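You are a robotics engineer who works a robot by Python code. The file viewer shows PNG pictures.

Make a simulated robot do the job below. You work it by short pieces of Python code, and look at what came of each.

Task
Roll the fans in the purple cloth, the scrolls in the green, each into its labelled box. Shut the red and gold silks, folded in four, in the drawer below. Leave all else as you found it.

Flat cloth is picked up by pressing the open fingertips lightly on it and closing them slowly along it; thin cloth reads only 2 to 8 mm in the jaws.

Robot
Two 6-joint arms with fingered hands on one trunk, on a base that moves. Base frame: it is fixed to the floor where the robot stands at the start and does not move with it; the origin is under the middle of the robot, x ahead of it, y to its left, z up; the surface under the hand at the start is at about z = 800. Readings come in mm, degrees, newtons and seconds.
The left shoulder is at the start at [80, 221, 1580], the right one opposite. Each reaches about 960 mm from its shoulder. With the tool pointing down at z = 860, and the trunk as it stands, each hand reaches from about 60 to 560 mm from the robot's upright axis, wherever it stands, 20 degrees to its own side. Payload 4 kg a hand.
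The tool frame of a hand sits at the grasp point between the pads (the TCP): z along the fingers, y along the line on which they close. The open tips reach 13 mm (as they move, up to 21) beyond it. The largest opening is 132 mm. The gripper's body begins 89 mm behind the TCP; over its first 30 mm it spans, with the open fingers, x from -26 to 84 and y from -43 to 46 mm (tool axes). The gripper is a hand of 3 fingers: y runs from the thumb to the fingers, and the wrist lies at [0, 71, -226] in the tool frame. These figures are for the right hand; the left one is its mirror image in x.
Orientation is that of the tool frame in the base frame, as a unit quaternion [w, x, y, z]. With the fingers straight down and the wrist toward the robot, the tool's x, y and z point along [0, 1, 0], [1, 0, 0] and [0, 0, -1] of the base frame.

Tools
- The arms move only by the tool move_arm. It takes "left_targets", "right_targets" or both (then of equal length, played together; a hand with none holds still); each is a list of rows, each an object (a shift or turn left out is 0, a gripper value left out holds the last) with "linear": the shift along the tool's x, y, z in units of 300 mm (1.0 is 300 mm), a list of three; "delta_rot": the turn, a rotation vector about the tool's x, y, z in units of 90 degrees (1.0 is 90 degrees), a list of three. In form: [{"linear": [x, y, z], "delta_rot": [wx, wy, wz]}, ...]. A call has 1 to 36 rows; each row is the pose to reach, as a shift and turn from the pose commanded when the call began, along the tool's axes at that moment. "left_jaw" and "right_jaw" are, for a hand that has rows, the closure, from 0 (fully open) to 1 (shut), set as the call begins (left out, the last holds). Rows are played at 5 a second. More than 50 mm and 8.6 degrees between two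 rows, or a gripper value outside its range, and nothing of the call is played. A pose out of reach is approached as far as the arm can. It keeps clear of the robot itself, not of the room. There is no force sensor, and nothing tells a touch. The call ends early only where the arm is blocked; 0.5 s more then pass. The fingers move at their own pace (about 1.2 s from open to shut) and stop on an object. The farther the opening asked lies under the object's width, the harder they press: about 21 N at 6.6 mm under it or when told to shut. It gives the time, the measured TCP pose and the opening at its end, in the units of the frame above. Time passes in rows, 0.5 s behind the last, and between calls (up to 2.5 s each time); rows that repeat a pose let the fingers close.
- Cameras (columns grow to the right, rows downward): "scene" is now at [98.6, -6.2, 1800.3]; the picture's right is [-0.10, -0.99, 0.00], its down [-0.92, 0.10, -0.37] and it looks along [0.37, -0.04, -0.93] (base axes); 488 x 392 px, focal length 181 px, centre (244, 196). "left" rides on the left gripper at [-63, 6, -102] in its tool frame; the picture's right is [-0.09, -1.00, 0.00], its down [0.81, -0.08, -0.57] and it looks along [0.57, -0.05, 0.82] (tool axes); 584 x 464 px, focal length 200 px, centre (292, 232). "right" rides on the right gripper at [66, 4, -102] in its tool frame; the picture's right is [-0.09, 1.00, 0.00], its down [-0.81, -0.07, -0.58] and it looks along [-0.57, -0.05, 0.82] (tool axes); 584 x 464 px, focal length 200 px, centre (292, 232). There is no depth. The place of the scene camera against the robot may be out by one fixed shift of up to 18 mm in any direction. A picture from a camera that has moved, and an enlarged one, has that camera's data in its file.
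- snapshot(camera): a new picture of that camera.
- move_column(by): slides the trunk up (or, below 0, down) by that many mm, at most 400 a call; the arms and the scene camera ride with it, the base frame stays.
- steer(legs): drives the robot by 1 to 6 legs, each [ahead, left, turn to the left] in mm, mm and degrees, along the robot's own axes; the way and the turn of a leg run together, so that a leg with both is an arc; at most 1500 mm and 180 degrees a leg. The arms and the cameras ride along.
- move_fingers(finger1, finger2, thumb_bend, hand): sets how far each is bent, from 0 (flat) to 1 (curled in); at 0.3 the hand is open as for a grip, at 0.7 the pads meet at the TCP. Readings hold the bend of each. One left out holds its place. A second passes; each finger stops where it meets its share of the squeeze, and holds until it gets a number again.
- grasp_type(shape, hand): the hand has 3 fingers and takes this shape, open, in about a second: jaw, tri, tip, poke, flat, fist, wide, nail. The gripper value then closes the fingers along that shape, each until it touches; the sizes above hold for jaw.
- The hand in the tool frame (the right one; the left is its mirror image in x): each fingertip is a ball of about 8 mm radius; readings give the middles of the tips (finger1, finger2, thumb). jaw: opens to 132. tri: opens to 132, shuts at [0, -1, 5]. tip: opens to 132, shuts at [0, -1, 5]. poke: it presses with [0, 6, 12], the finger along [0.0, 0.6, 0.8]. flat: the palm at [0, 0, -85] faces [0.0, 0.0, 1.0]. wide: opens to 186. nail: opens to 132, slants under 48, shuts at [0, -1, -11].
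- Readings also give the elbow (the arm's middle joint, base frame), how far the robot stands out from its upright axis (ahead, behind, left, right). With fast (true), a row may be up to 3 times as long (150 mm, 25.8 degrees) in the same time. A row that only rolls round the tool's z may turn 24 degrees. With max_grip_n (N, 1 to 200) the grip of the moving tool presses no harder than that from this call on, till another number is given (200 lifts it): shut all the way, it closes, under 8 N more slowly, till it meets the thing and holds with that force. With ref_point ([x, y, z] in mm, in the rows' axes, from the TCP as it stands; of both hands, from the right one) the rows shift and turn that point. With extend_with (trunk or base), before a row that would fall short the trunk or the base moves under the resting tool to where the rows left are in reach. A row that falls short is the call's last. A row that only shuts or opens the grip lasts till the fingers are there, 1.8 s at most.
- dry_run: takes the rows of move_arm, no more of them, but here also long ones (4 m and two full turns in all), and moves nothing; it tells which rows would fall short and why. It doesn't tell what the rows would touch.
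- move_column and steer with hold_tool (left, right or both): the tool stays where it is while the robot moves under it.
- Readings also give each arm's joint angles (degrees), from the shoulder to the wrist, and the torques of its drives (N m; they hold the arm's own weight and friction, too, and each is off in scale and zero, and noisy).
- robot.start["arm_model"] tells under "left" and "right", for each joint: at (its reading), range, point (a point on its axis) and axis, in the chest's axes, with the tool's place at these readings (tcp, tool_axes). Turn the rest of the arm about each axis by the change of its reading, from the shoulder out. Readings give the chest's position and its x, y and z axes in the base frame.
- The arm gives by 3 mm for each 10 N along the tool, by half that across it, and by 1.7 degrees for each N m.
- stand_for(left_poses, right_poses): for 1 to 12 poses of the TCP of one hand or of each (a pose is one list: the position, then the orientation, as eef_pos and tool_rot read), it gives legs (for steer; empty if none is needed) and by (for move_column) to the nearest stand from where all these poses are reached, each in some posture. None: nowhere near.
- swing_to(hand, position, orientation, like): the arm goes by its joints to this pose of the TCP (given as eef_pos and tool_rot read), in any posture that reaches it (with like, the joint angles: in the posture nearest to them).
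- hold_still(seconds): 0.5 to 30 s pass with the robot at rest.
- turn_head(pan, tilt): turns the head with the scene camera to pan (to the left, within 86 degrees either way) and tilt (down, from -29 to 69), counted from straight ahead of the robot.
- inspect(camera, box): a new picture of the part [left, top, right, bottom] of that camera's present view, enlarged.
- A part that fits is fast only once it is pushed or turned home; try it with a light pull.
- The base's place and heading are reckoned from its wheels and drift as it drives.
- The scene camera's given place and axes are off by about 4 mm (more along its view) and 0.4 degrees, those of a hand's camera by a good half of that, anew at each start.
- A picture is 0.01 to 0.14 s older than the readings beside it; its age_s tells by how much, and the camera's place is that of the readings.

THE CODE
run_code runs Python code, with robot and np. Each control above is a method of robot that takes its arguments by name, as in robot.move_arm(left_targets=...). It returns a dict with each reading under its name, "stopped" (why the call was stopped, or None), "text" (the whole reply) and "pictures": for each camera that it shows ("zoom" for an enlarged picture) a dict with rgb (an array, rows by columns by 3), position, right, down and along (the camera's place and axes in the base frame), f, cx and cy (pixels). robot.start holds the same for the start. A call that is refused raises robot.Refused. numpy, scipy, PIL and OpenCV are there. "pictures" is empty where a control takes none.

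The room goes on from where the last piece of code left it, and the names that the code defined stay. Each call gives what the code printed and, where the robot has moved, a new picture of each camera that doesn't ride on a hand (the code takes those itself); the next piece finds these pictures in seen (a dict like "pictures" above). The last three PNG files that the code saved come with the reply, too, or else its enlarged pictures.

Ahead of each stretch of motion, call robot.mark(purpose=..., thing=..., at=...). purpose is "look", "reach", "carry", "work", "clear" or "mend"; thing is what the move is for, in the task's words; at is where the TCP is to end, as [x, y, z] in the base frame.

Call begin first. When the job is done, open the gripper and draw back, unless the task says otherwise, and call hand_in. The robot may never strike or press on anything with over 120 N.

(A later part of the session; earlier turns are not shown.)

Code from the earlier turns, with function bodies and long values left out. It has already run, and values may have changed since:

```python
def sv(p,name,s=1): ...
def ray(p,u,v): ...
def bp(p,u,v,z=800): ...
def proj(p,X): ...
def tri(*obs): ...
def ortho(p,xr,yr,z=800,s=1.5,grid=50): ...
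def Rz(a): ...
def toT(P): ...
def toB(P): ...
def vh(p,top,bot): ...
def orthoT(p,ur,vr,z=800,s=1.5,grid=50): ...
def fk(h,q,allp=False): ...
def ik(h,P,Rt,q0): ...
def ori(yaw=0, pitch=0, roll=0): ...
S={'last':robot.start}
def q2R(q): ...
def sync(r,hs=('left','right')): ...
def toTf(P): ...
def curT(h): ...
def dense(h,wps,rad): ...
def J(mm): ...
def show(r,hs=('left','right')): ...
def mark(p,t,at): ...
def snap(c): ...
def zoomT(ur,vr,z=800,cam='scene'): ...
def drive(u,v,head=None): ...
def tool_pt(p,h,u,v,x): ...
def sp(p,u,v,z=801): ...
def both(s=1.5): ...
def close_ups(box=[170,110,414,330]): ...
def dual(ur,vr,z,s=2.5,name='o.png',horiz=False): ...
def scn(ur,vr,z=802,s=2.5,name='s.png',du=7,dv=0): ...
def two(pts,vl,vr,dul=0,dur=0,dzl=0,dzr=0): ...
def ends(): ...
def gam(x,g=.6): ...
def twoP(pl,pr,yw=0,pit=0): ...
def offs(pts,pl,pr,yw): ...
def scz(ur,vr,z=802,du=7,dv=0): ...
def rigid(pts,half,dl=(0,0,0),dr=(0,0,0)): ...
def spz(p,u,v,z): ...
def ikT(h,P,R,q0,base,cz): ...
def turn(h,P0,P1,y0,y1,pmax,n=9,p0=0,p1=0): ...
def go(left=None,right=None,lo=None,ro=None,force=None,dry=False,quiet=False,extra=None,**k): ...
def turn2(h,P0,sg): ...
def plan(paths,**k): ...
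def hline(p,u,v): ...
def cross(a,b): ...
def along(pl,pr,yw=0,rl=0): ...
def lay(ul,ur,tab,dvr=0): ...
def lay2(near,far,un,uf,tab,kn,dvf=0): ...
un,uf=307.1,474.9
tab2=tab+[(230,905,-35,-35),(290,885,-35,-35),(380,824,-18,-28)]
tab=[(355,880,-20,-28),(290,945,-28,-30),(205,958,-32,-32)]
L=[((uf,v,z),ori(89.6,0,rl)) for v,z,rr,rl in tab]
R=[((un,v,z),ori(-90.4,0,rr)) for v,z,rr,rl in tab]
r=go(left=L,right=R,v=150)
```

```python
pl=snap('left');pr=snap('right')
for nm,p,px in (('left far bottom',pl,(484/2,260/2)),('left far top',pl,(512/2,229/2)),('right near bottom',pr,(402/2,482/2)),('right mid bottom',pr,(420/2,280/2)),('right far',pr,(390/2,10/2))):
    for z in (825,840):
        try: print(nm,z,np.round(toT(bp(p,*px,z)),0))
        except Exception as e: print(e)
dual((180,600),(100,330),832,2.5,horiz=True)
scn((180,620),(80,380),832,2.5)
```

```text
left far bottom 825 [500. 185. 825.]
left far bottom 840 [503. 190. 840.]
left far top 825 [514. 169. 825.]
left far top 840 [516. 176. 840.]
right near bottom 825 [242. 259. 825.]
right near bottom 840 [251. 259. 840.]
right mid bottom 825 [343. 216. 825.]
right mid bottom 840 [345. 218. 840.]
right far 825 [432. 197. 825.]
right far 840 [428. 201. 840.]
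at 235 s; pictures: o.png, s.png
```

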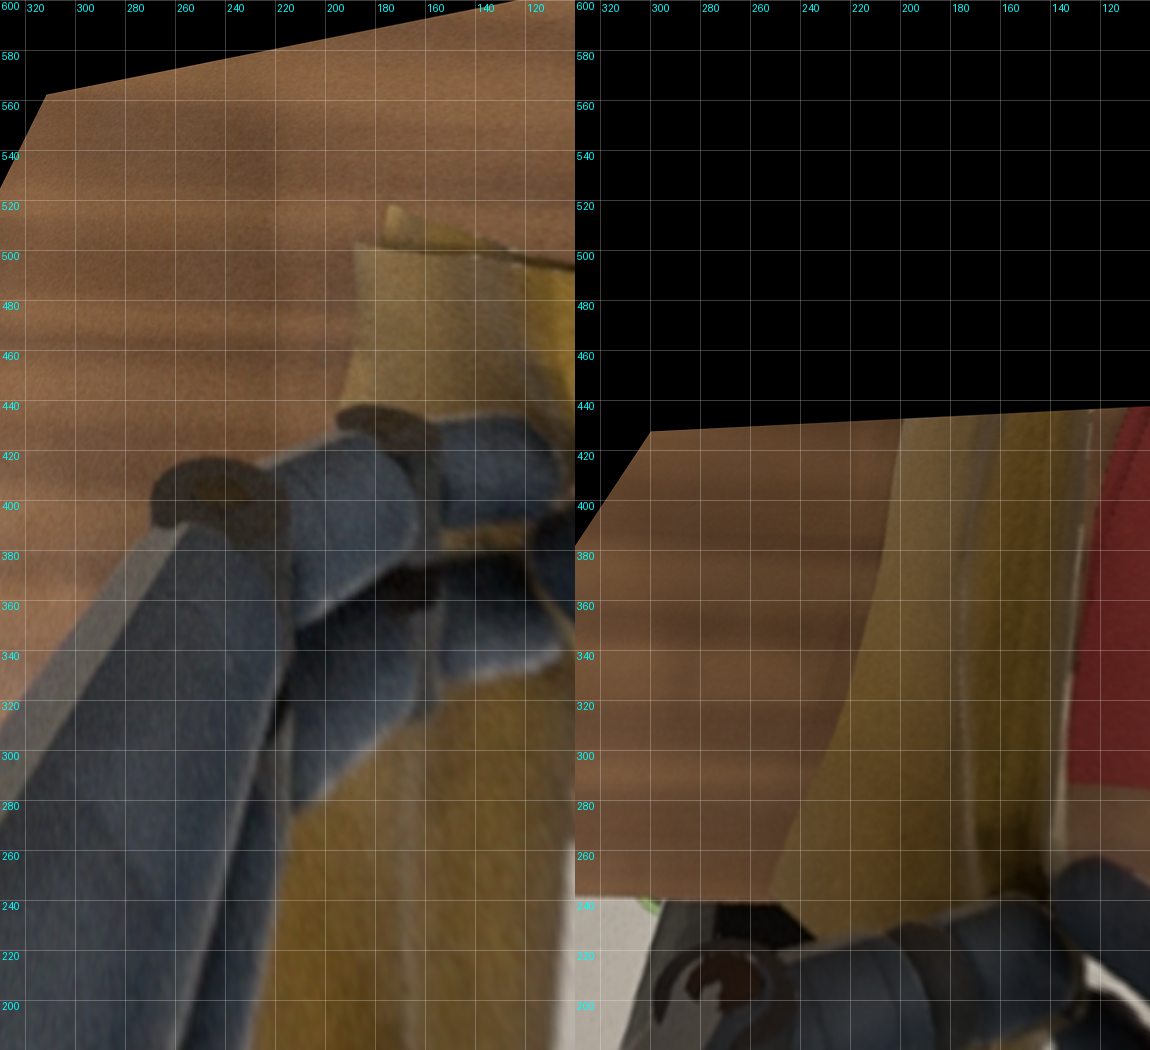

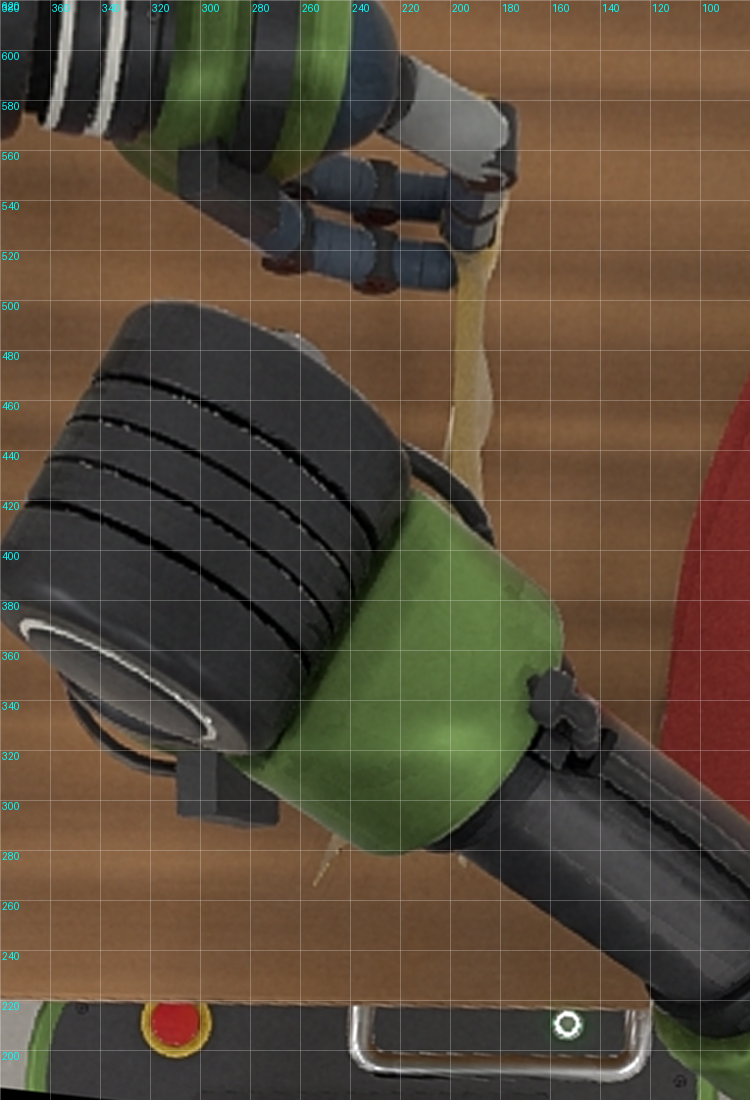

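```python
tab=[(215,930,-38,-32,6),(250,902,-40,-32,12),(305,890,-36,-32,12)]
L=[((uf,v,z),ori(89.6,0,rl)) for v,z,rr,rl,yw in tab];R=[((un,v,z),ori(-90.4+yw,0,rr)) for v,z,rr,rl,yw in tab]
r=go(left=L,right=R,dry=True,v=100)
```

```text
8 rows right hand would fall short: row 2 (row 2: joint 5 at its end (1 is at the shoulder); short by 16.0 mm and 6.0 degrees; the last pose is in reach with the trunk moved by 150.0 mm; with extend_with the robot looks for a place from which the rows are in reach)
left fingertips at the last pose, as now bent (base frame): [[553.0, 157.0, 882.0], [530.0, 164.0, 882.0], [539.0, 151.0, 889.0]]
right fingertips at the last pose, as now bent (base frame): [[391.0, 197.0, 887.0], [367.0, 200.0, 890.0], [380.0, 210.0, 883.0]]
at 235 s; pictures: scene
```

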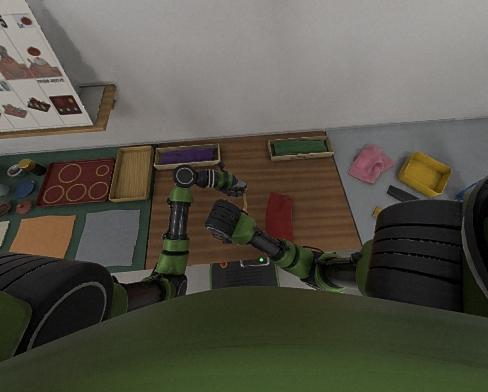

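```python
tab=[(215,930,-32,-32,4),(250,902,-34,-32,10),(305,890,-34,-32,12)]
L=[((uf,v,z),ori(89.6,0,rl)) for v,z,rr,rl,yw in tab];R=[((un,v,z),ori(-90.4+yw,0,rr)) for v,z,rr,rl,yw in tab]
r=go(left=L,right=R,dry=True,v=100)
if 'fall short' not in r['text']:
    mark('work','gold silk: trail the hems along the table to fold it in half',(uf,305,890))
    r=go(left=L,right=R,v=100)
    both(2)
    dual((180,600),(150,380),803,2.5,horiz=True)
```

```text
8 rows every row is in reach
left fingertips at the last pose, as now bent (base frame): [[553.0, 157.0, 882.0], [530.0, 164.0, 882.0], [539.0, 151.0, 889.0]]
right fingertips at the last pose, as now bent (base frame): [[391.0, 197.0, 887.0], [367.0, 200.0, 889.0], [380.0, 210.0, 883.0]]
left T [475.  305.8 890. ] cmd [474.9 305.  890. ] gap 0.0 tips [[-11.9, 5.1, 5.6], [13.0, 5.2, 6.3], [-0.1, -6.3, 5.1]] q [5.5, -10.2, 0.0, 108.2, 72.7, -97.9, 95.8] tq [0.19, 6.01, 0.41, 7.72, 1.02, 0.35, -0.22]
right T [306.8 305.5 889.4] cmd [307.1 305.  890. ] gap 0.0 tips [[12.2, 6.0, 5.8], [-12.4, 6.2, 6.1], [0.1, -6.7, 3.8]] q [-66.3, 3.2, 0.0, 106.1, 9.1, -107.3, 149.9] tq [-2.49, 9.69, -0.35, 6.83, 0.25, -0.17, 0.17]
t 237.6 stopped None chest 1410.4
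at 238 s; pictures: scene, l.png, r.png, o.png
```

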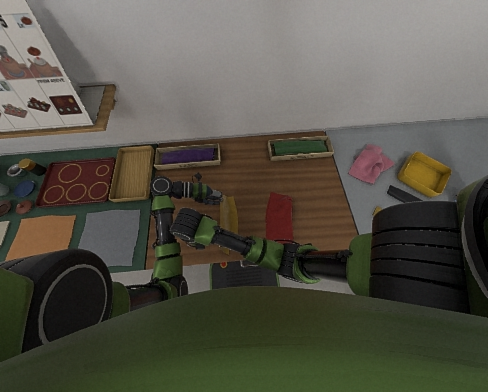

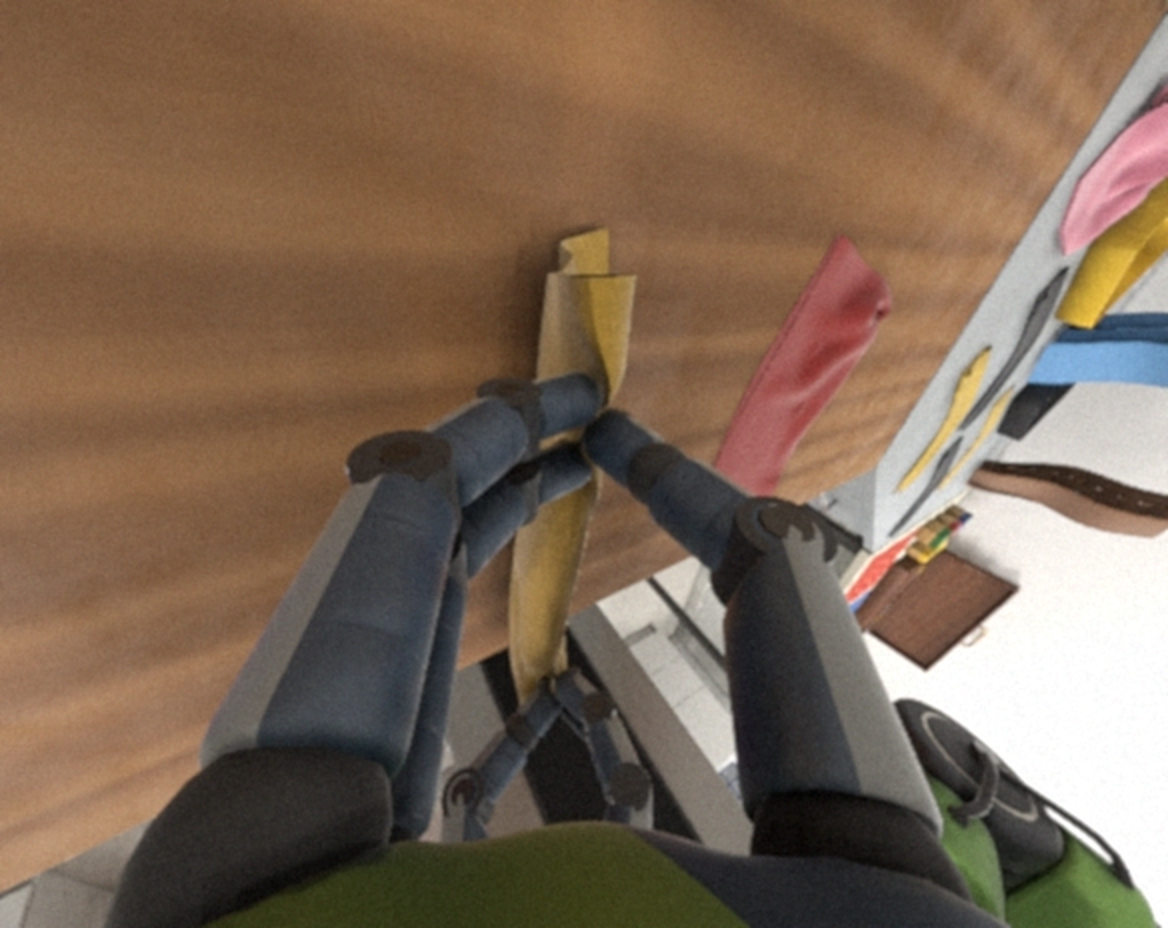

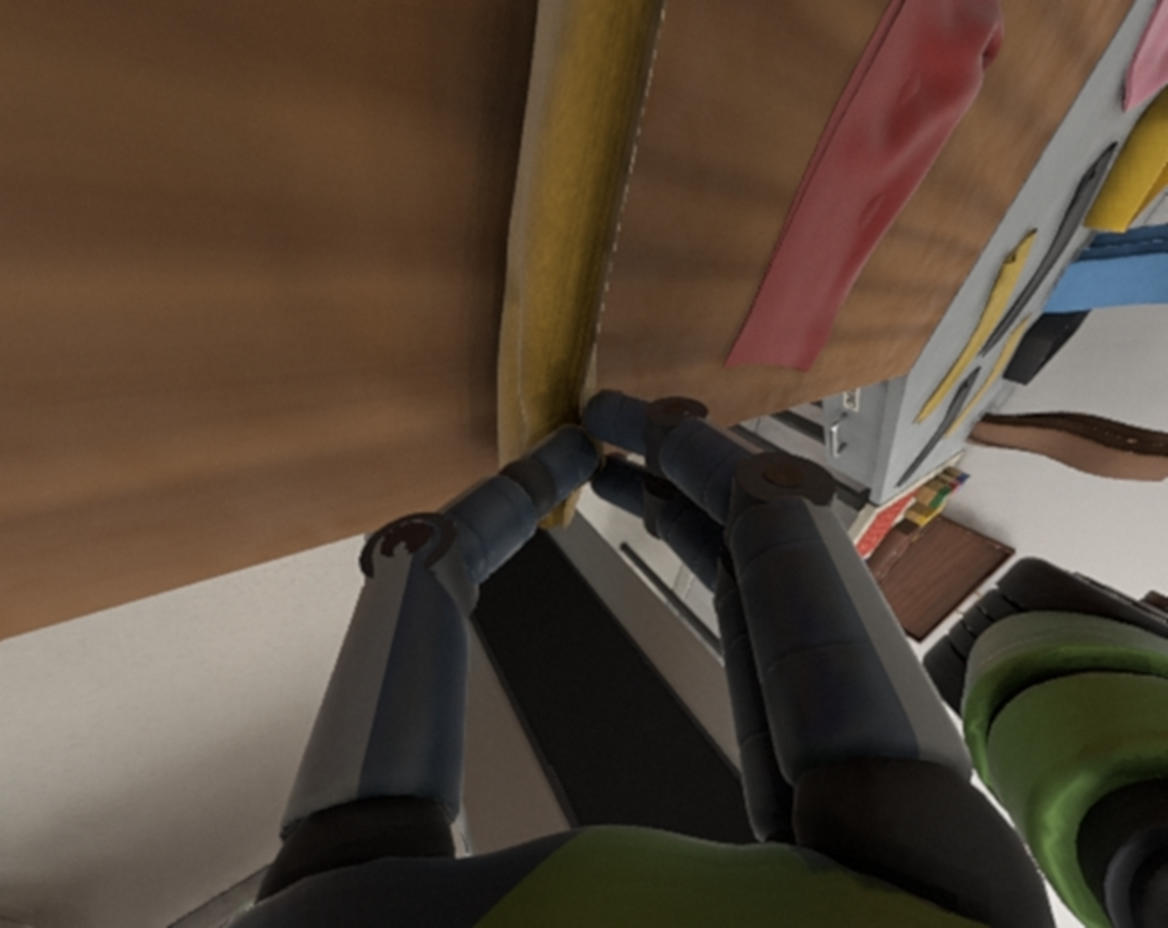

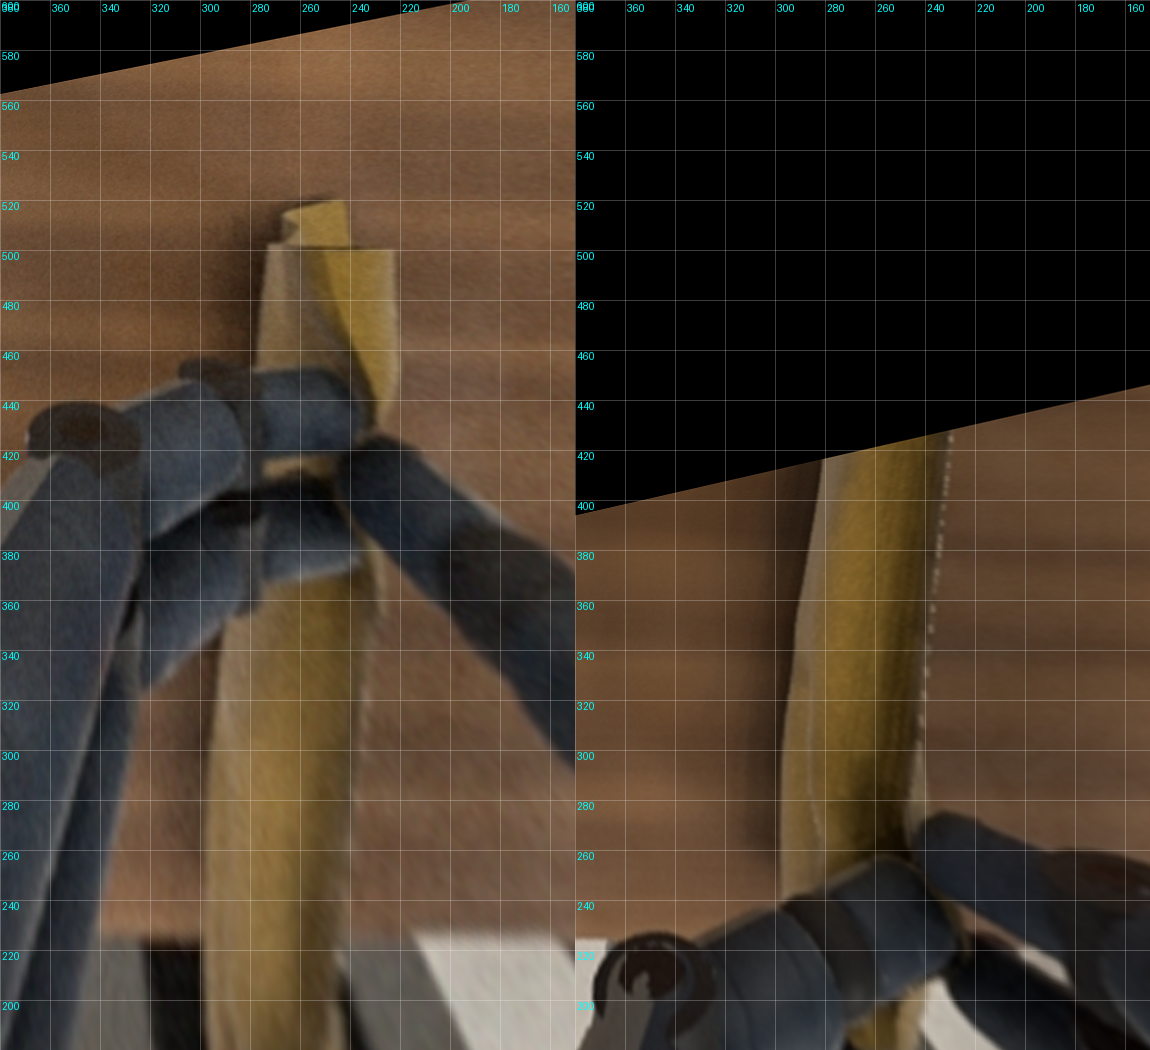

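```python
scn((200,600),(180,400),803,3)
```

```text
at 238 s; pictures: s.png
```

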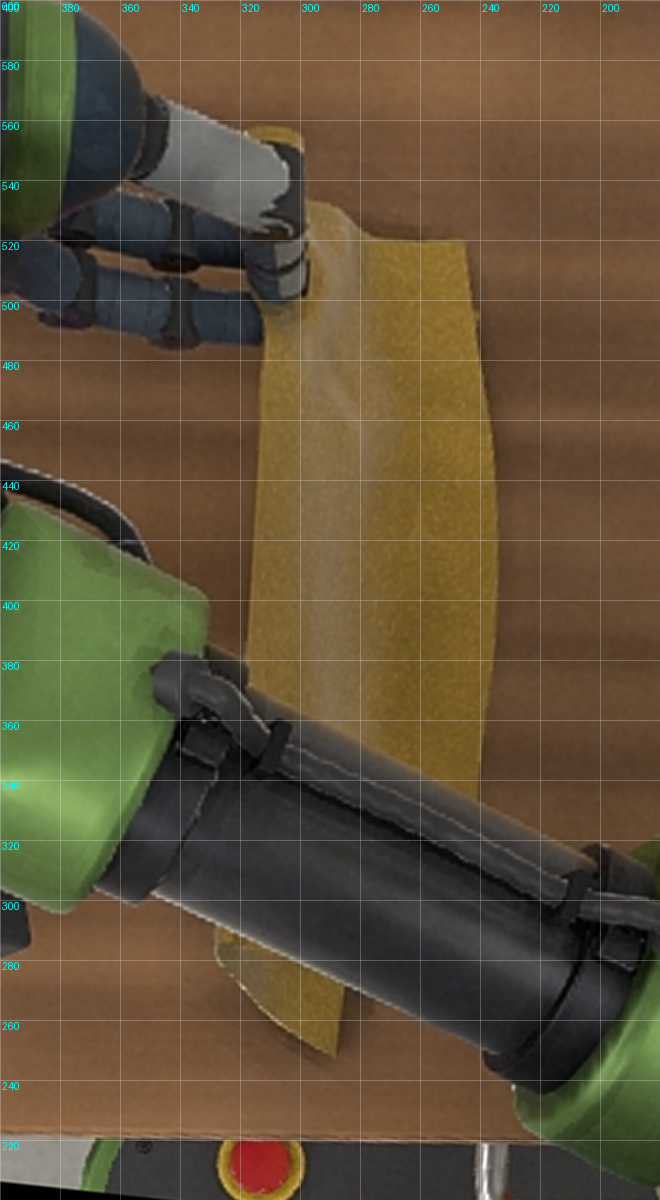

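```python
a=robot.inspect(camera='right',box=[230,170,340,280])['pictures']['zoom']
b=robot.inspect(camera='left',box=[230,290,330,390])['pictures']['zoom']
print(a['rgb'].shape,b['rgb'].shape)
sv(gam(a['rgb']),'a.png',1.5);sv(gam(b['rgb']),'b.png',1.5)
```

```text
(464, 584, 3) (464, 584, 3)
at 238 s; pictures: a.png, b.png
```

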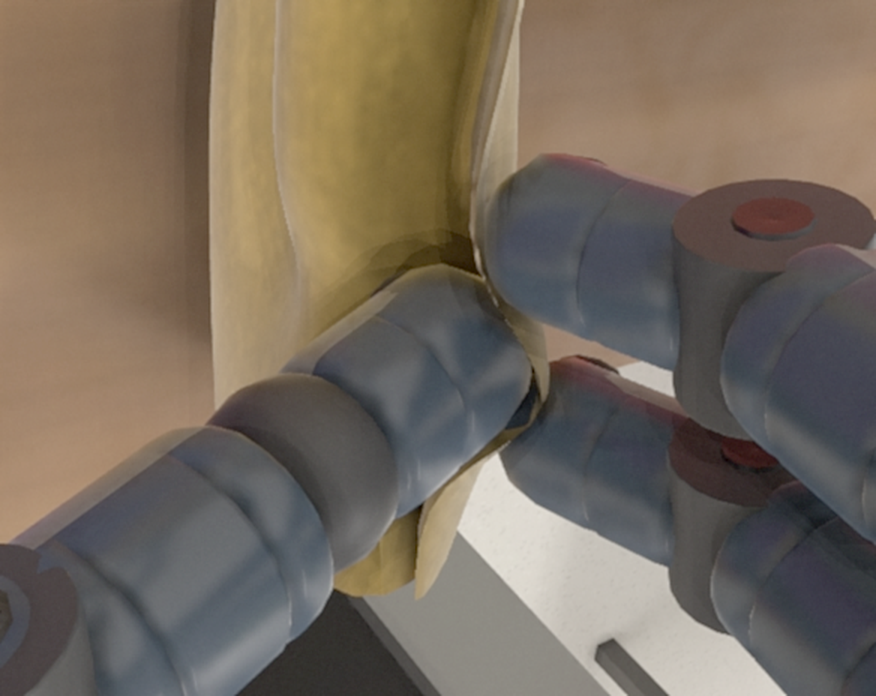

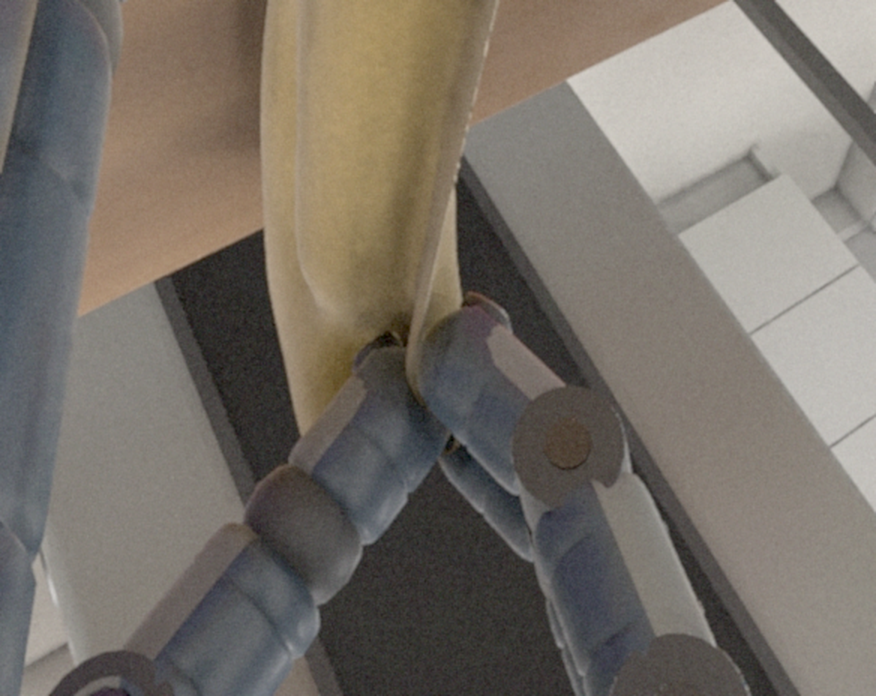

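```python
tab=[(336,868,-30,-30,10),(354,846,-26,-28,6),(364,825,-20,-28,2)]
L=[((uf,v,z),ori(89.6,0,rl)) for v,z,rr,rl,yw in tab];R=[((un,v,z),ori(-90.4+yw,0,rr)) for v,z,rr,rl,yw in tab]
r=go(left=L,right=R,dry=True,v=100)
R2=R+[((un,378,826),ori(-92,0,5)),((un,400,826),ori(-96,0,15)),((un,430,826),ori(-100,0,15))]
L2=L+[L[-1]]*3
r2=go(left=L2,right=R2,dry=True,v=100)
if 'fall short' not in r['text']:
    mark('work','gold silk: lay the fold down',(uf,364,825))
    r=go(left=L,right=R,v=100)
    scn((200,600),(200,440),803,2.5)
    dual((200,560),(200,440),803,2.5,horiz=True)
```

```text
6 rows every row is in reach
left fingertips at the last pose, as now bent (base frame): [[570.0, 214.0, 817.0], [547.0, 221.0, 817.0], [556.0, 208.0, 824.0]]
right fingertips at the last pose, as now bent (base frame): [[407.0, 252.0, 821.0], [383.0, 259.0, 821.0], [398.0, 268.0, 819.0]]
12 rows every row is in reach
left fingertips at the last pose, as now bent (base frame): [[570.0, 214.0, 817.0], [547.0, 221.0, 817.0], [556.0, 208.0, 824.0]]
right fingertips at the last pose, as now bent (base frame): [[424.0, 317.0, 818.0], [403.0, 328.0, 819.0], [419.0, 333.0, 823.0]]
left T [475.2 364.4 824.7] cmd [474.9 364.  825. ] gap 0.0 tips [[-11.9, 5.1, 5.6], [13.0, 5.2, 6.3], [-0.1, -6.3, 5.1]] q [14.0, -8.8, 0.0, 98.0, 67.2, -102.6, 83.6] tq [-0.56, 6.24, 0.28, 7.44, 0.93, 0.22, -0.1]
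right T [307.  363.9 825.3] cmd [307.1 364.  825. ] gap 0.0 tips [[12.2, 6.0, 5.8], [-12.4, 6.2, 6.1], [0.1, -6.7, 3.8]] q [-67.9, 1.2, 0.0, 99.4, 8.5, -82.4, 156.5] tq [-1.66, 9.32, -0.48, 7.02, 0.4, 0.14, 0.08]
t 239.4 stopped None chest 1410.4
at 239 s; pictures: scene, s.png, o.png
```

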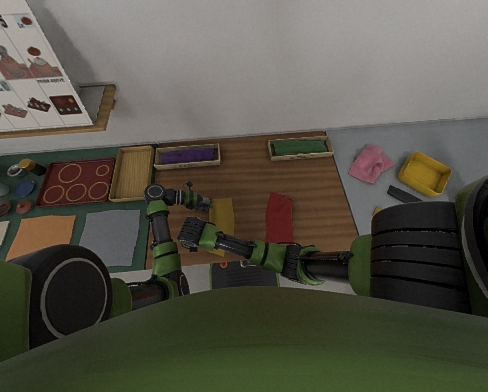

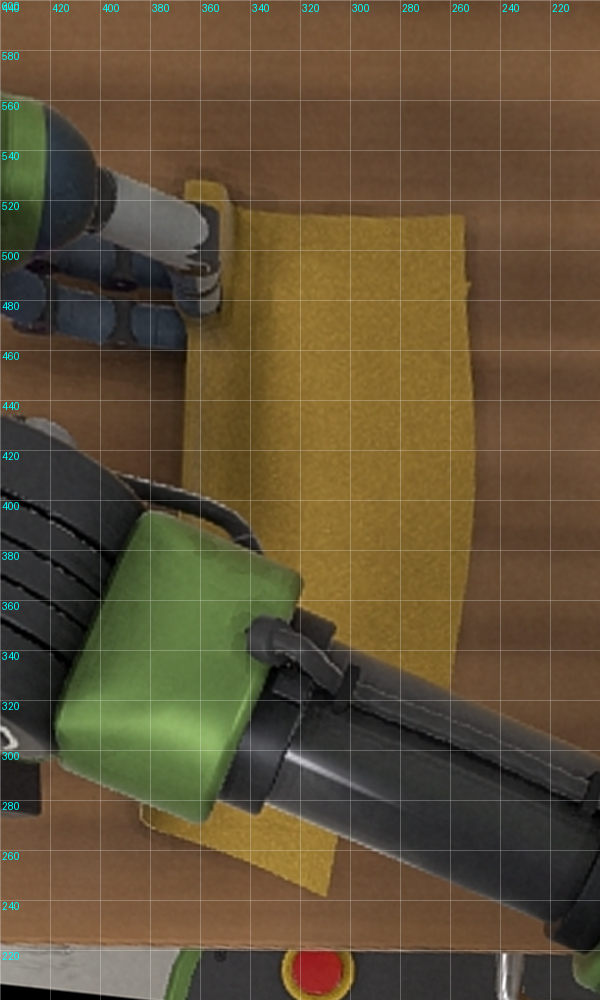

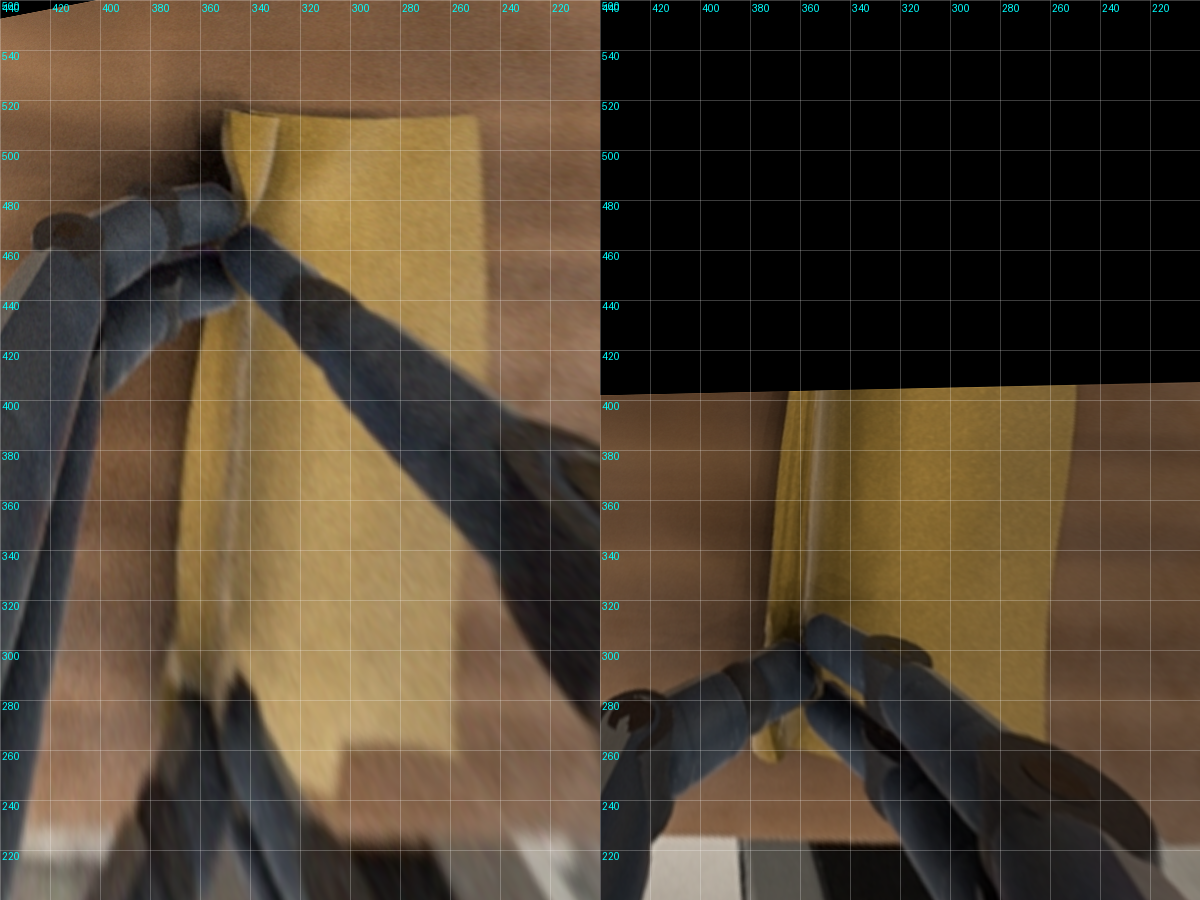

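```python
mark('work','gold silk: stroke the top layer into match',(un,400,822.5))
R=[((un,366,826),ori(-90,0,0)),((un,371,824.5),ori(-92,0,15)),((un,380,822.7),ori(-93,0,16)),((un,398,822.7),ori(-96,0,16))]
r=go(right=R,ro=26,force=200,v=60,rad=5)
scn((200,600),(200,440),803,2.5)
dual((200,560),(200,440),803,2.5,horiz=True)
```

```text
right T [306.3 397.7 822.4] cmd [307.1 398.  822.7] gap 28.2 tips [[12.0, 20.7, 4.7], [-11.8, 20.9, 4.9], [0.1, -21.2, 3.6]] q [-61.7, -14.3, 0.0, 107.7, 29.2, -43.5, 145.9] tq [-2.0, 5.85, -0.46, 7.11, 0.13, 0.57, 0.02]
t 241.5 stopped None chest 1410.4
at 242 s; pictures: scene, s.png, o.png
```

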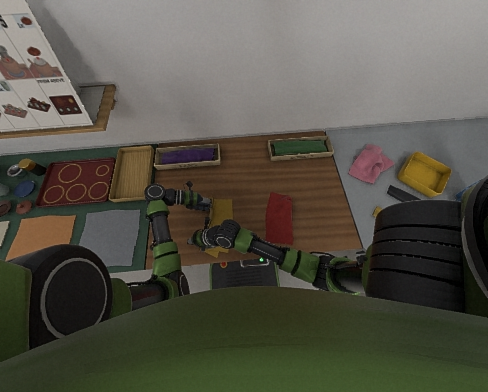

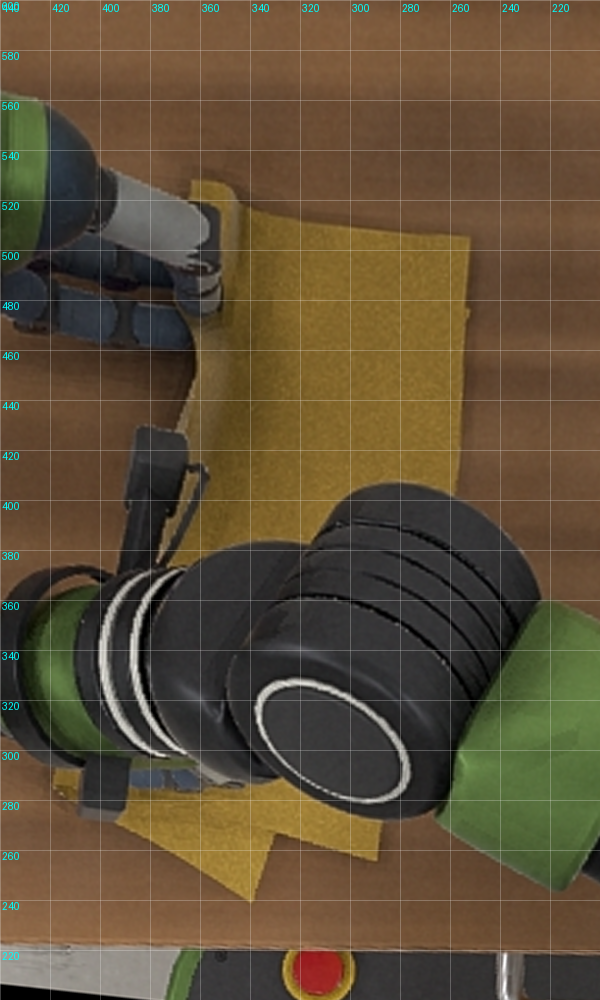

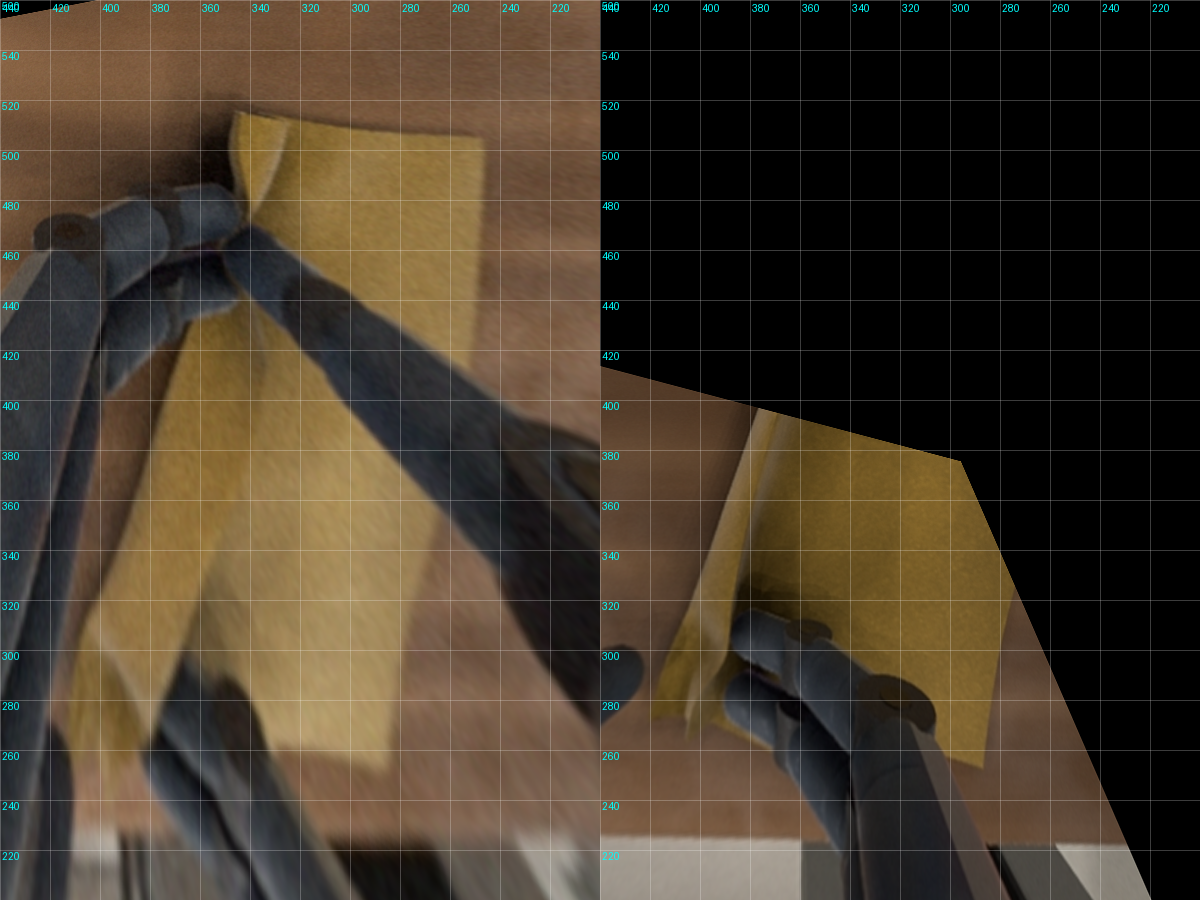

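```python
R=[((304,392,845),ori(-90,0,12)),((292,330,850),ori(-55,0,4)),((285,303,835),ori(-42,0,0)),((285,303,813.5),ori(-42,0,0))]
r=go(right=R,dry=True,v=120)
R2=R+[((288,323,860),ori(-44,0,0)),((292,352,890),ori(-48,0,0)),((322,398,895),ori(-55,0,0)),((296,372,860),ori(-55,0,0)),((271,347,818),ori(-54,0,0))]
r=go(right=R2,dry=True,v=160)
```

```text
10 rows every row is in reach
right fingertips at the last pose, as now bent (base frame): [[380.0, 199.0, 808.0], [359.0, 186.0, 808.0], [347.0, 229.0, 809.0]]
18 rows every row is in reach
right fingertips at the last pose, as now bent (base frame): [[376.0, 241.0, 813.0], [353.0, 233.0, 813.0], [350.0, 277.0, 814.0]]
at 242 s; pictures: scene
```

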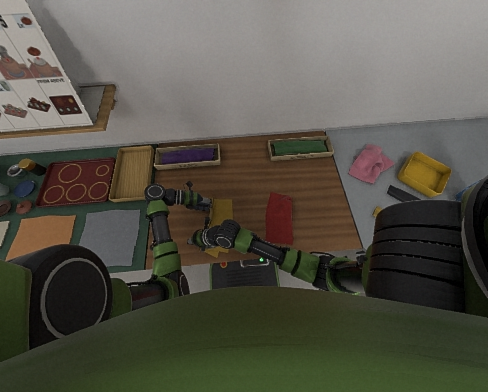

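```python
mark('mend','gold silk: reach for the top layer\'s near corner',(285,303,835))
r=go(right=R[:3],v=120)
dual((220,420),(250,450),803,4,horiz=True)
scn((200,600),(200,460),803,2.5)
```

```text
right T [283.9 302.6 834.9] cmd [285. 303. 835.] gap 28.2 tips [[12.0, 20.7, 4.7], [-11.8, 20.9, 4.9], [0.1, -21.2, 3.6]] q [-54.3, -12.8, 0.0, 113.2, 39.7, -94.0, 101.2] tq [-2.07, 5.04, -0.48, 6.75, 0.37, -0.04, -0.02]
t 243.9 stopped None chest 1410.4
at 244 s; pictures: scene, o.png, s.png
```

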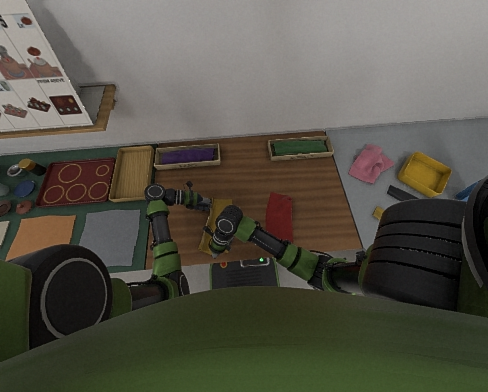

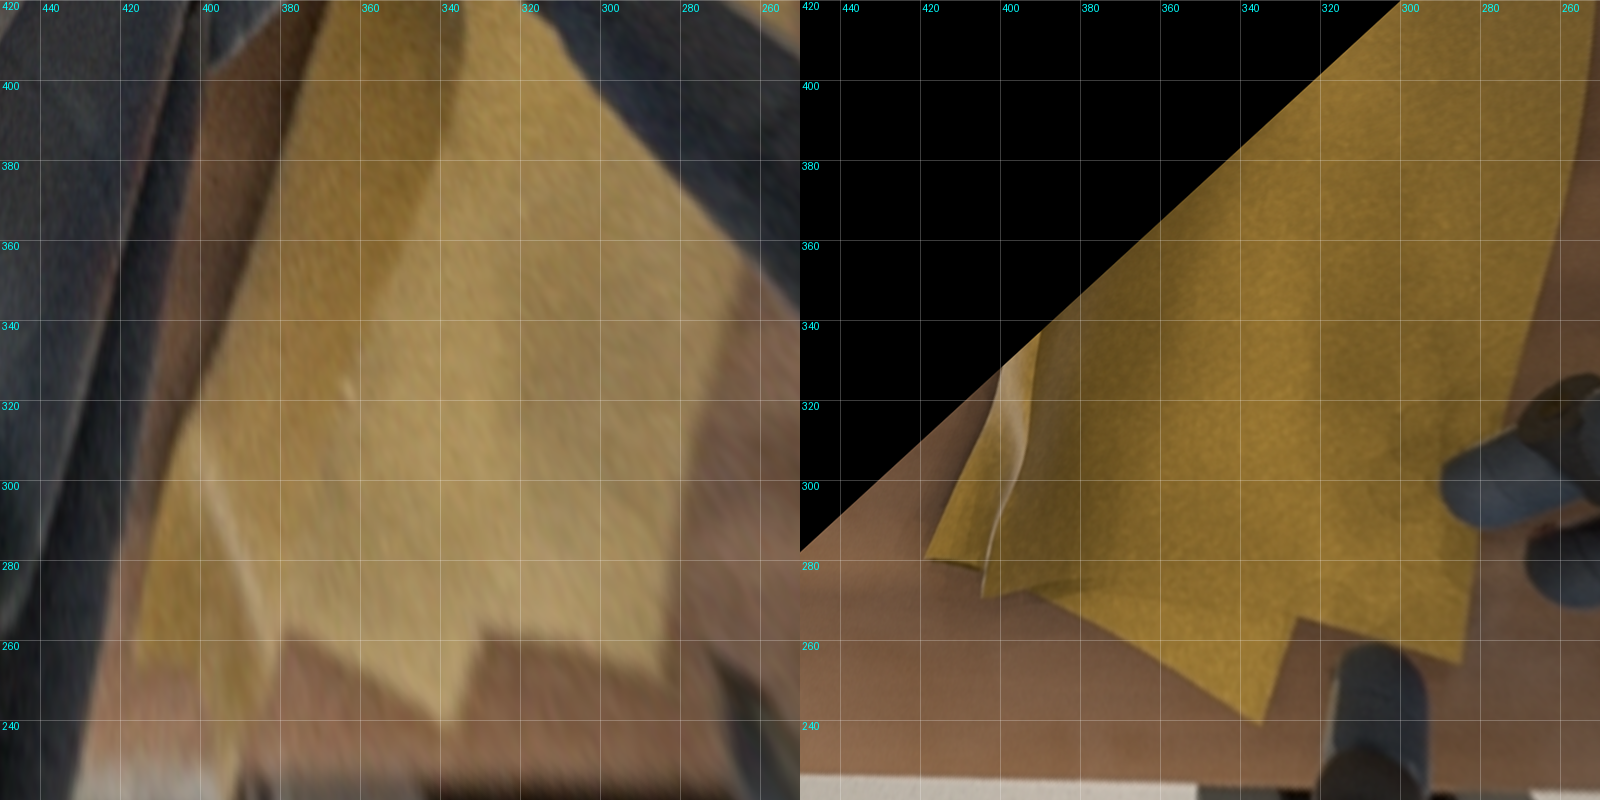

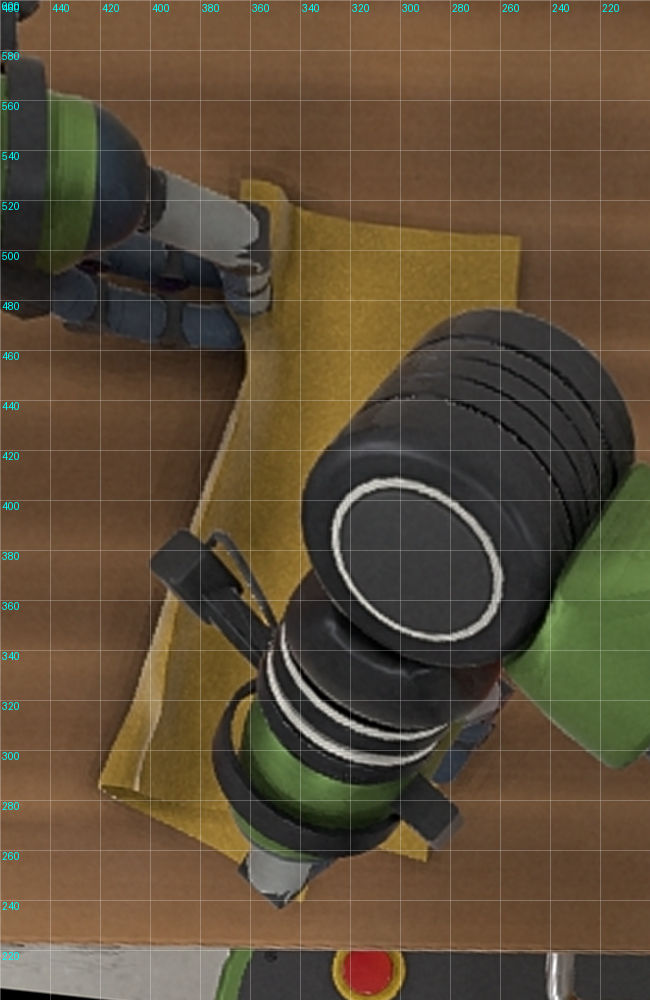

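```python
def zat(cam,pT,half):
    p=snap(cam);x,y=proj(p,toB(np.array(pT,float)))[:2]
    W,H=(488,392) if cam=='scene' else (584,464)
    box=[int(max(0,x-half)),int(max(0,y-half*.8)),int(min(W,x+half)),int(min(H,y+half*.8))]
    return robot.inspect(camera=cam,box=box)['pictures']['zoom']
za=zat('right',(295,400,812),70);zb=zat('left',(300,400,812),50);zc=zat('scene',(300,400,812),22)
sv(gam(za['rgb']),'a.png',1.5);sv(gam(zb['rgb']),'b.png',1.5);sv(gam(zc['rgb']),'c.png',1.5)
```

```text
at 244 s; pictures: a.png, b.png, c.png
```

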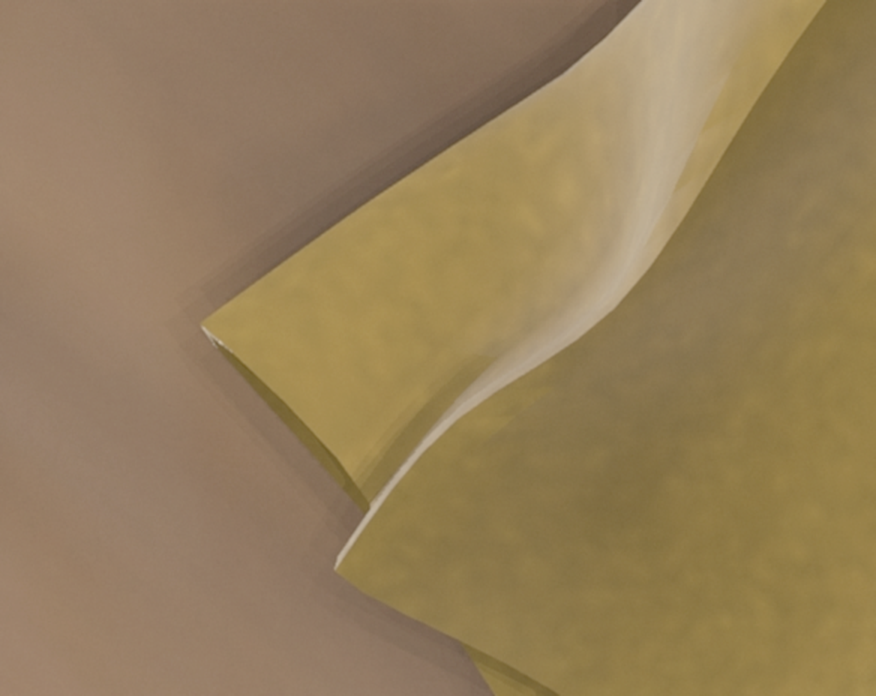

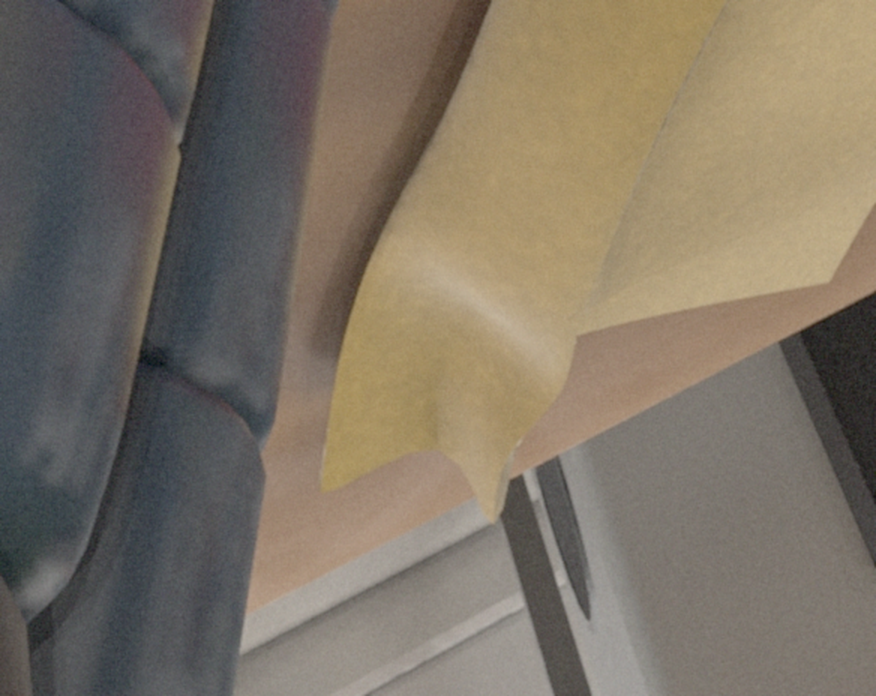

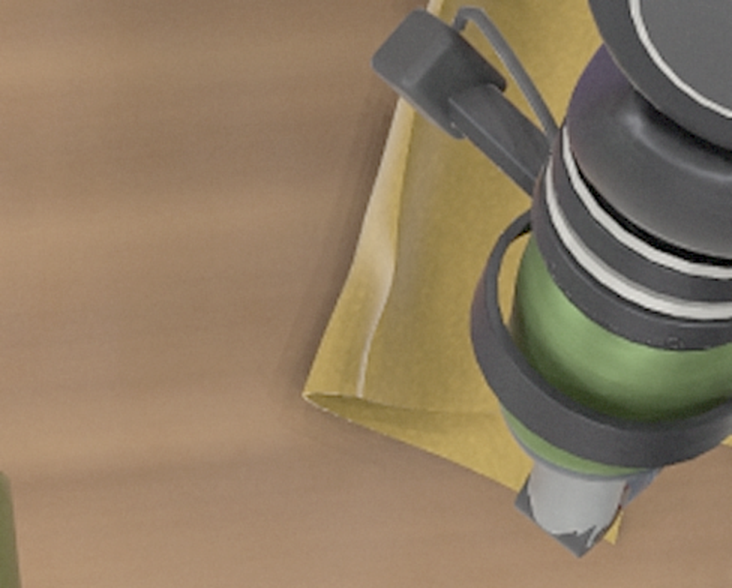

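```python
mark('mend','gold silk: pinch the top layer\'s near corner',(286.5,304.5,813.5))
r=go(right=[((286.5,304.5,813.5),ori(-42,0,0))],v=70,quiet=True)
r=go(right=[((286.5,304.5,813.5),ori(-42,0,0))],ro=0,force=7,hold=4)
dual((220,420),(250,450),803,4,horiz=True)
zb=zat('left',(286,304,812),45);sv(gam(zb['rgb']),'b.png',1.5)
```

```text
right T [285.5 304.6 815.2] cmd [286.5 304.5 813.5] gap 0.0 tips [[11.6, 4.6, 5.7], [-11.8, 2.3, 4.7], [0.3, -5.0, 5.0]] q [-54.2, -12.5, 0.0, 109.7, 39.6, -91.4, 99.2] tq [-1.55, 3.47, -0.43, 5.57, 0.21, 0.05, -0.03]
t 247.1 stopped None chest 1410.4
at 247 s; pictures: scene, o.png, b.png
```

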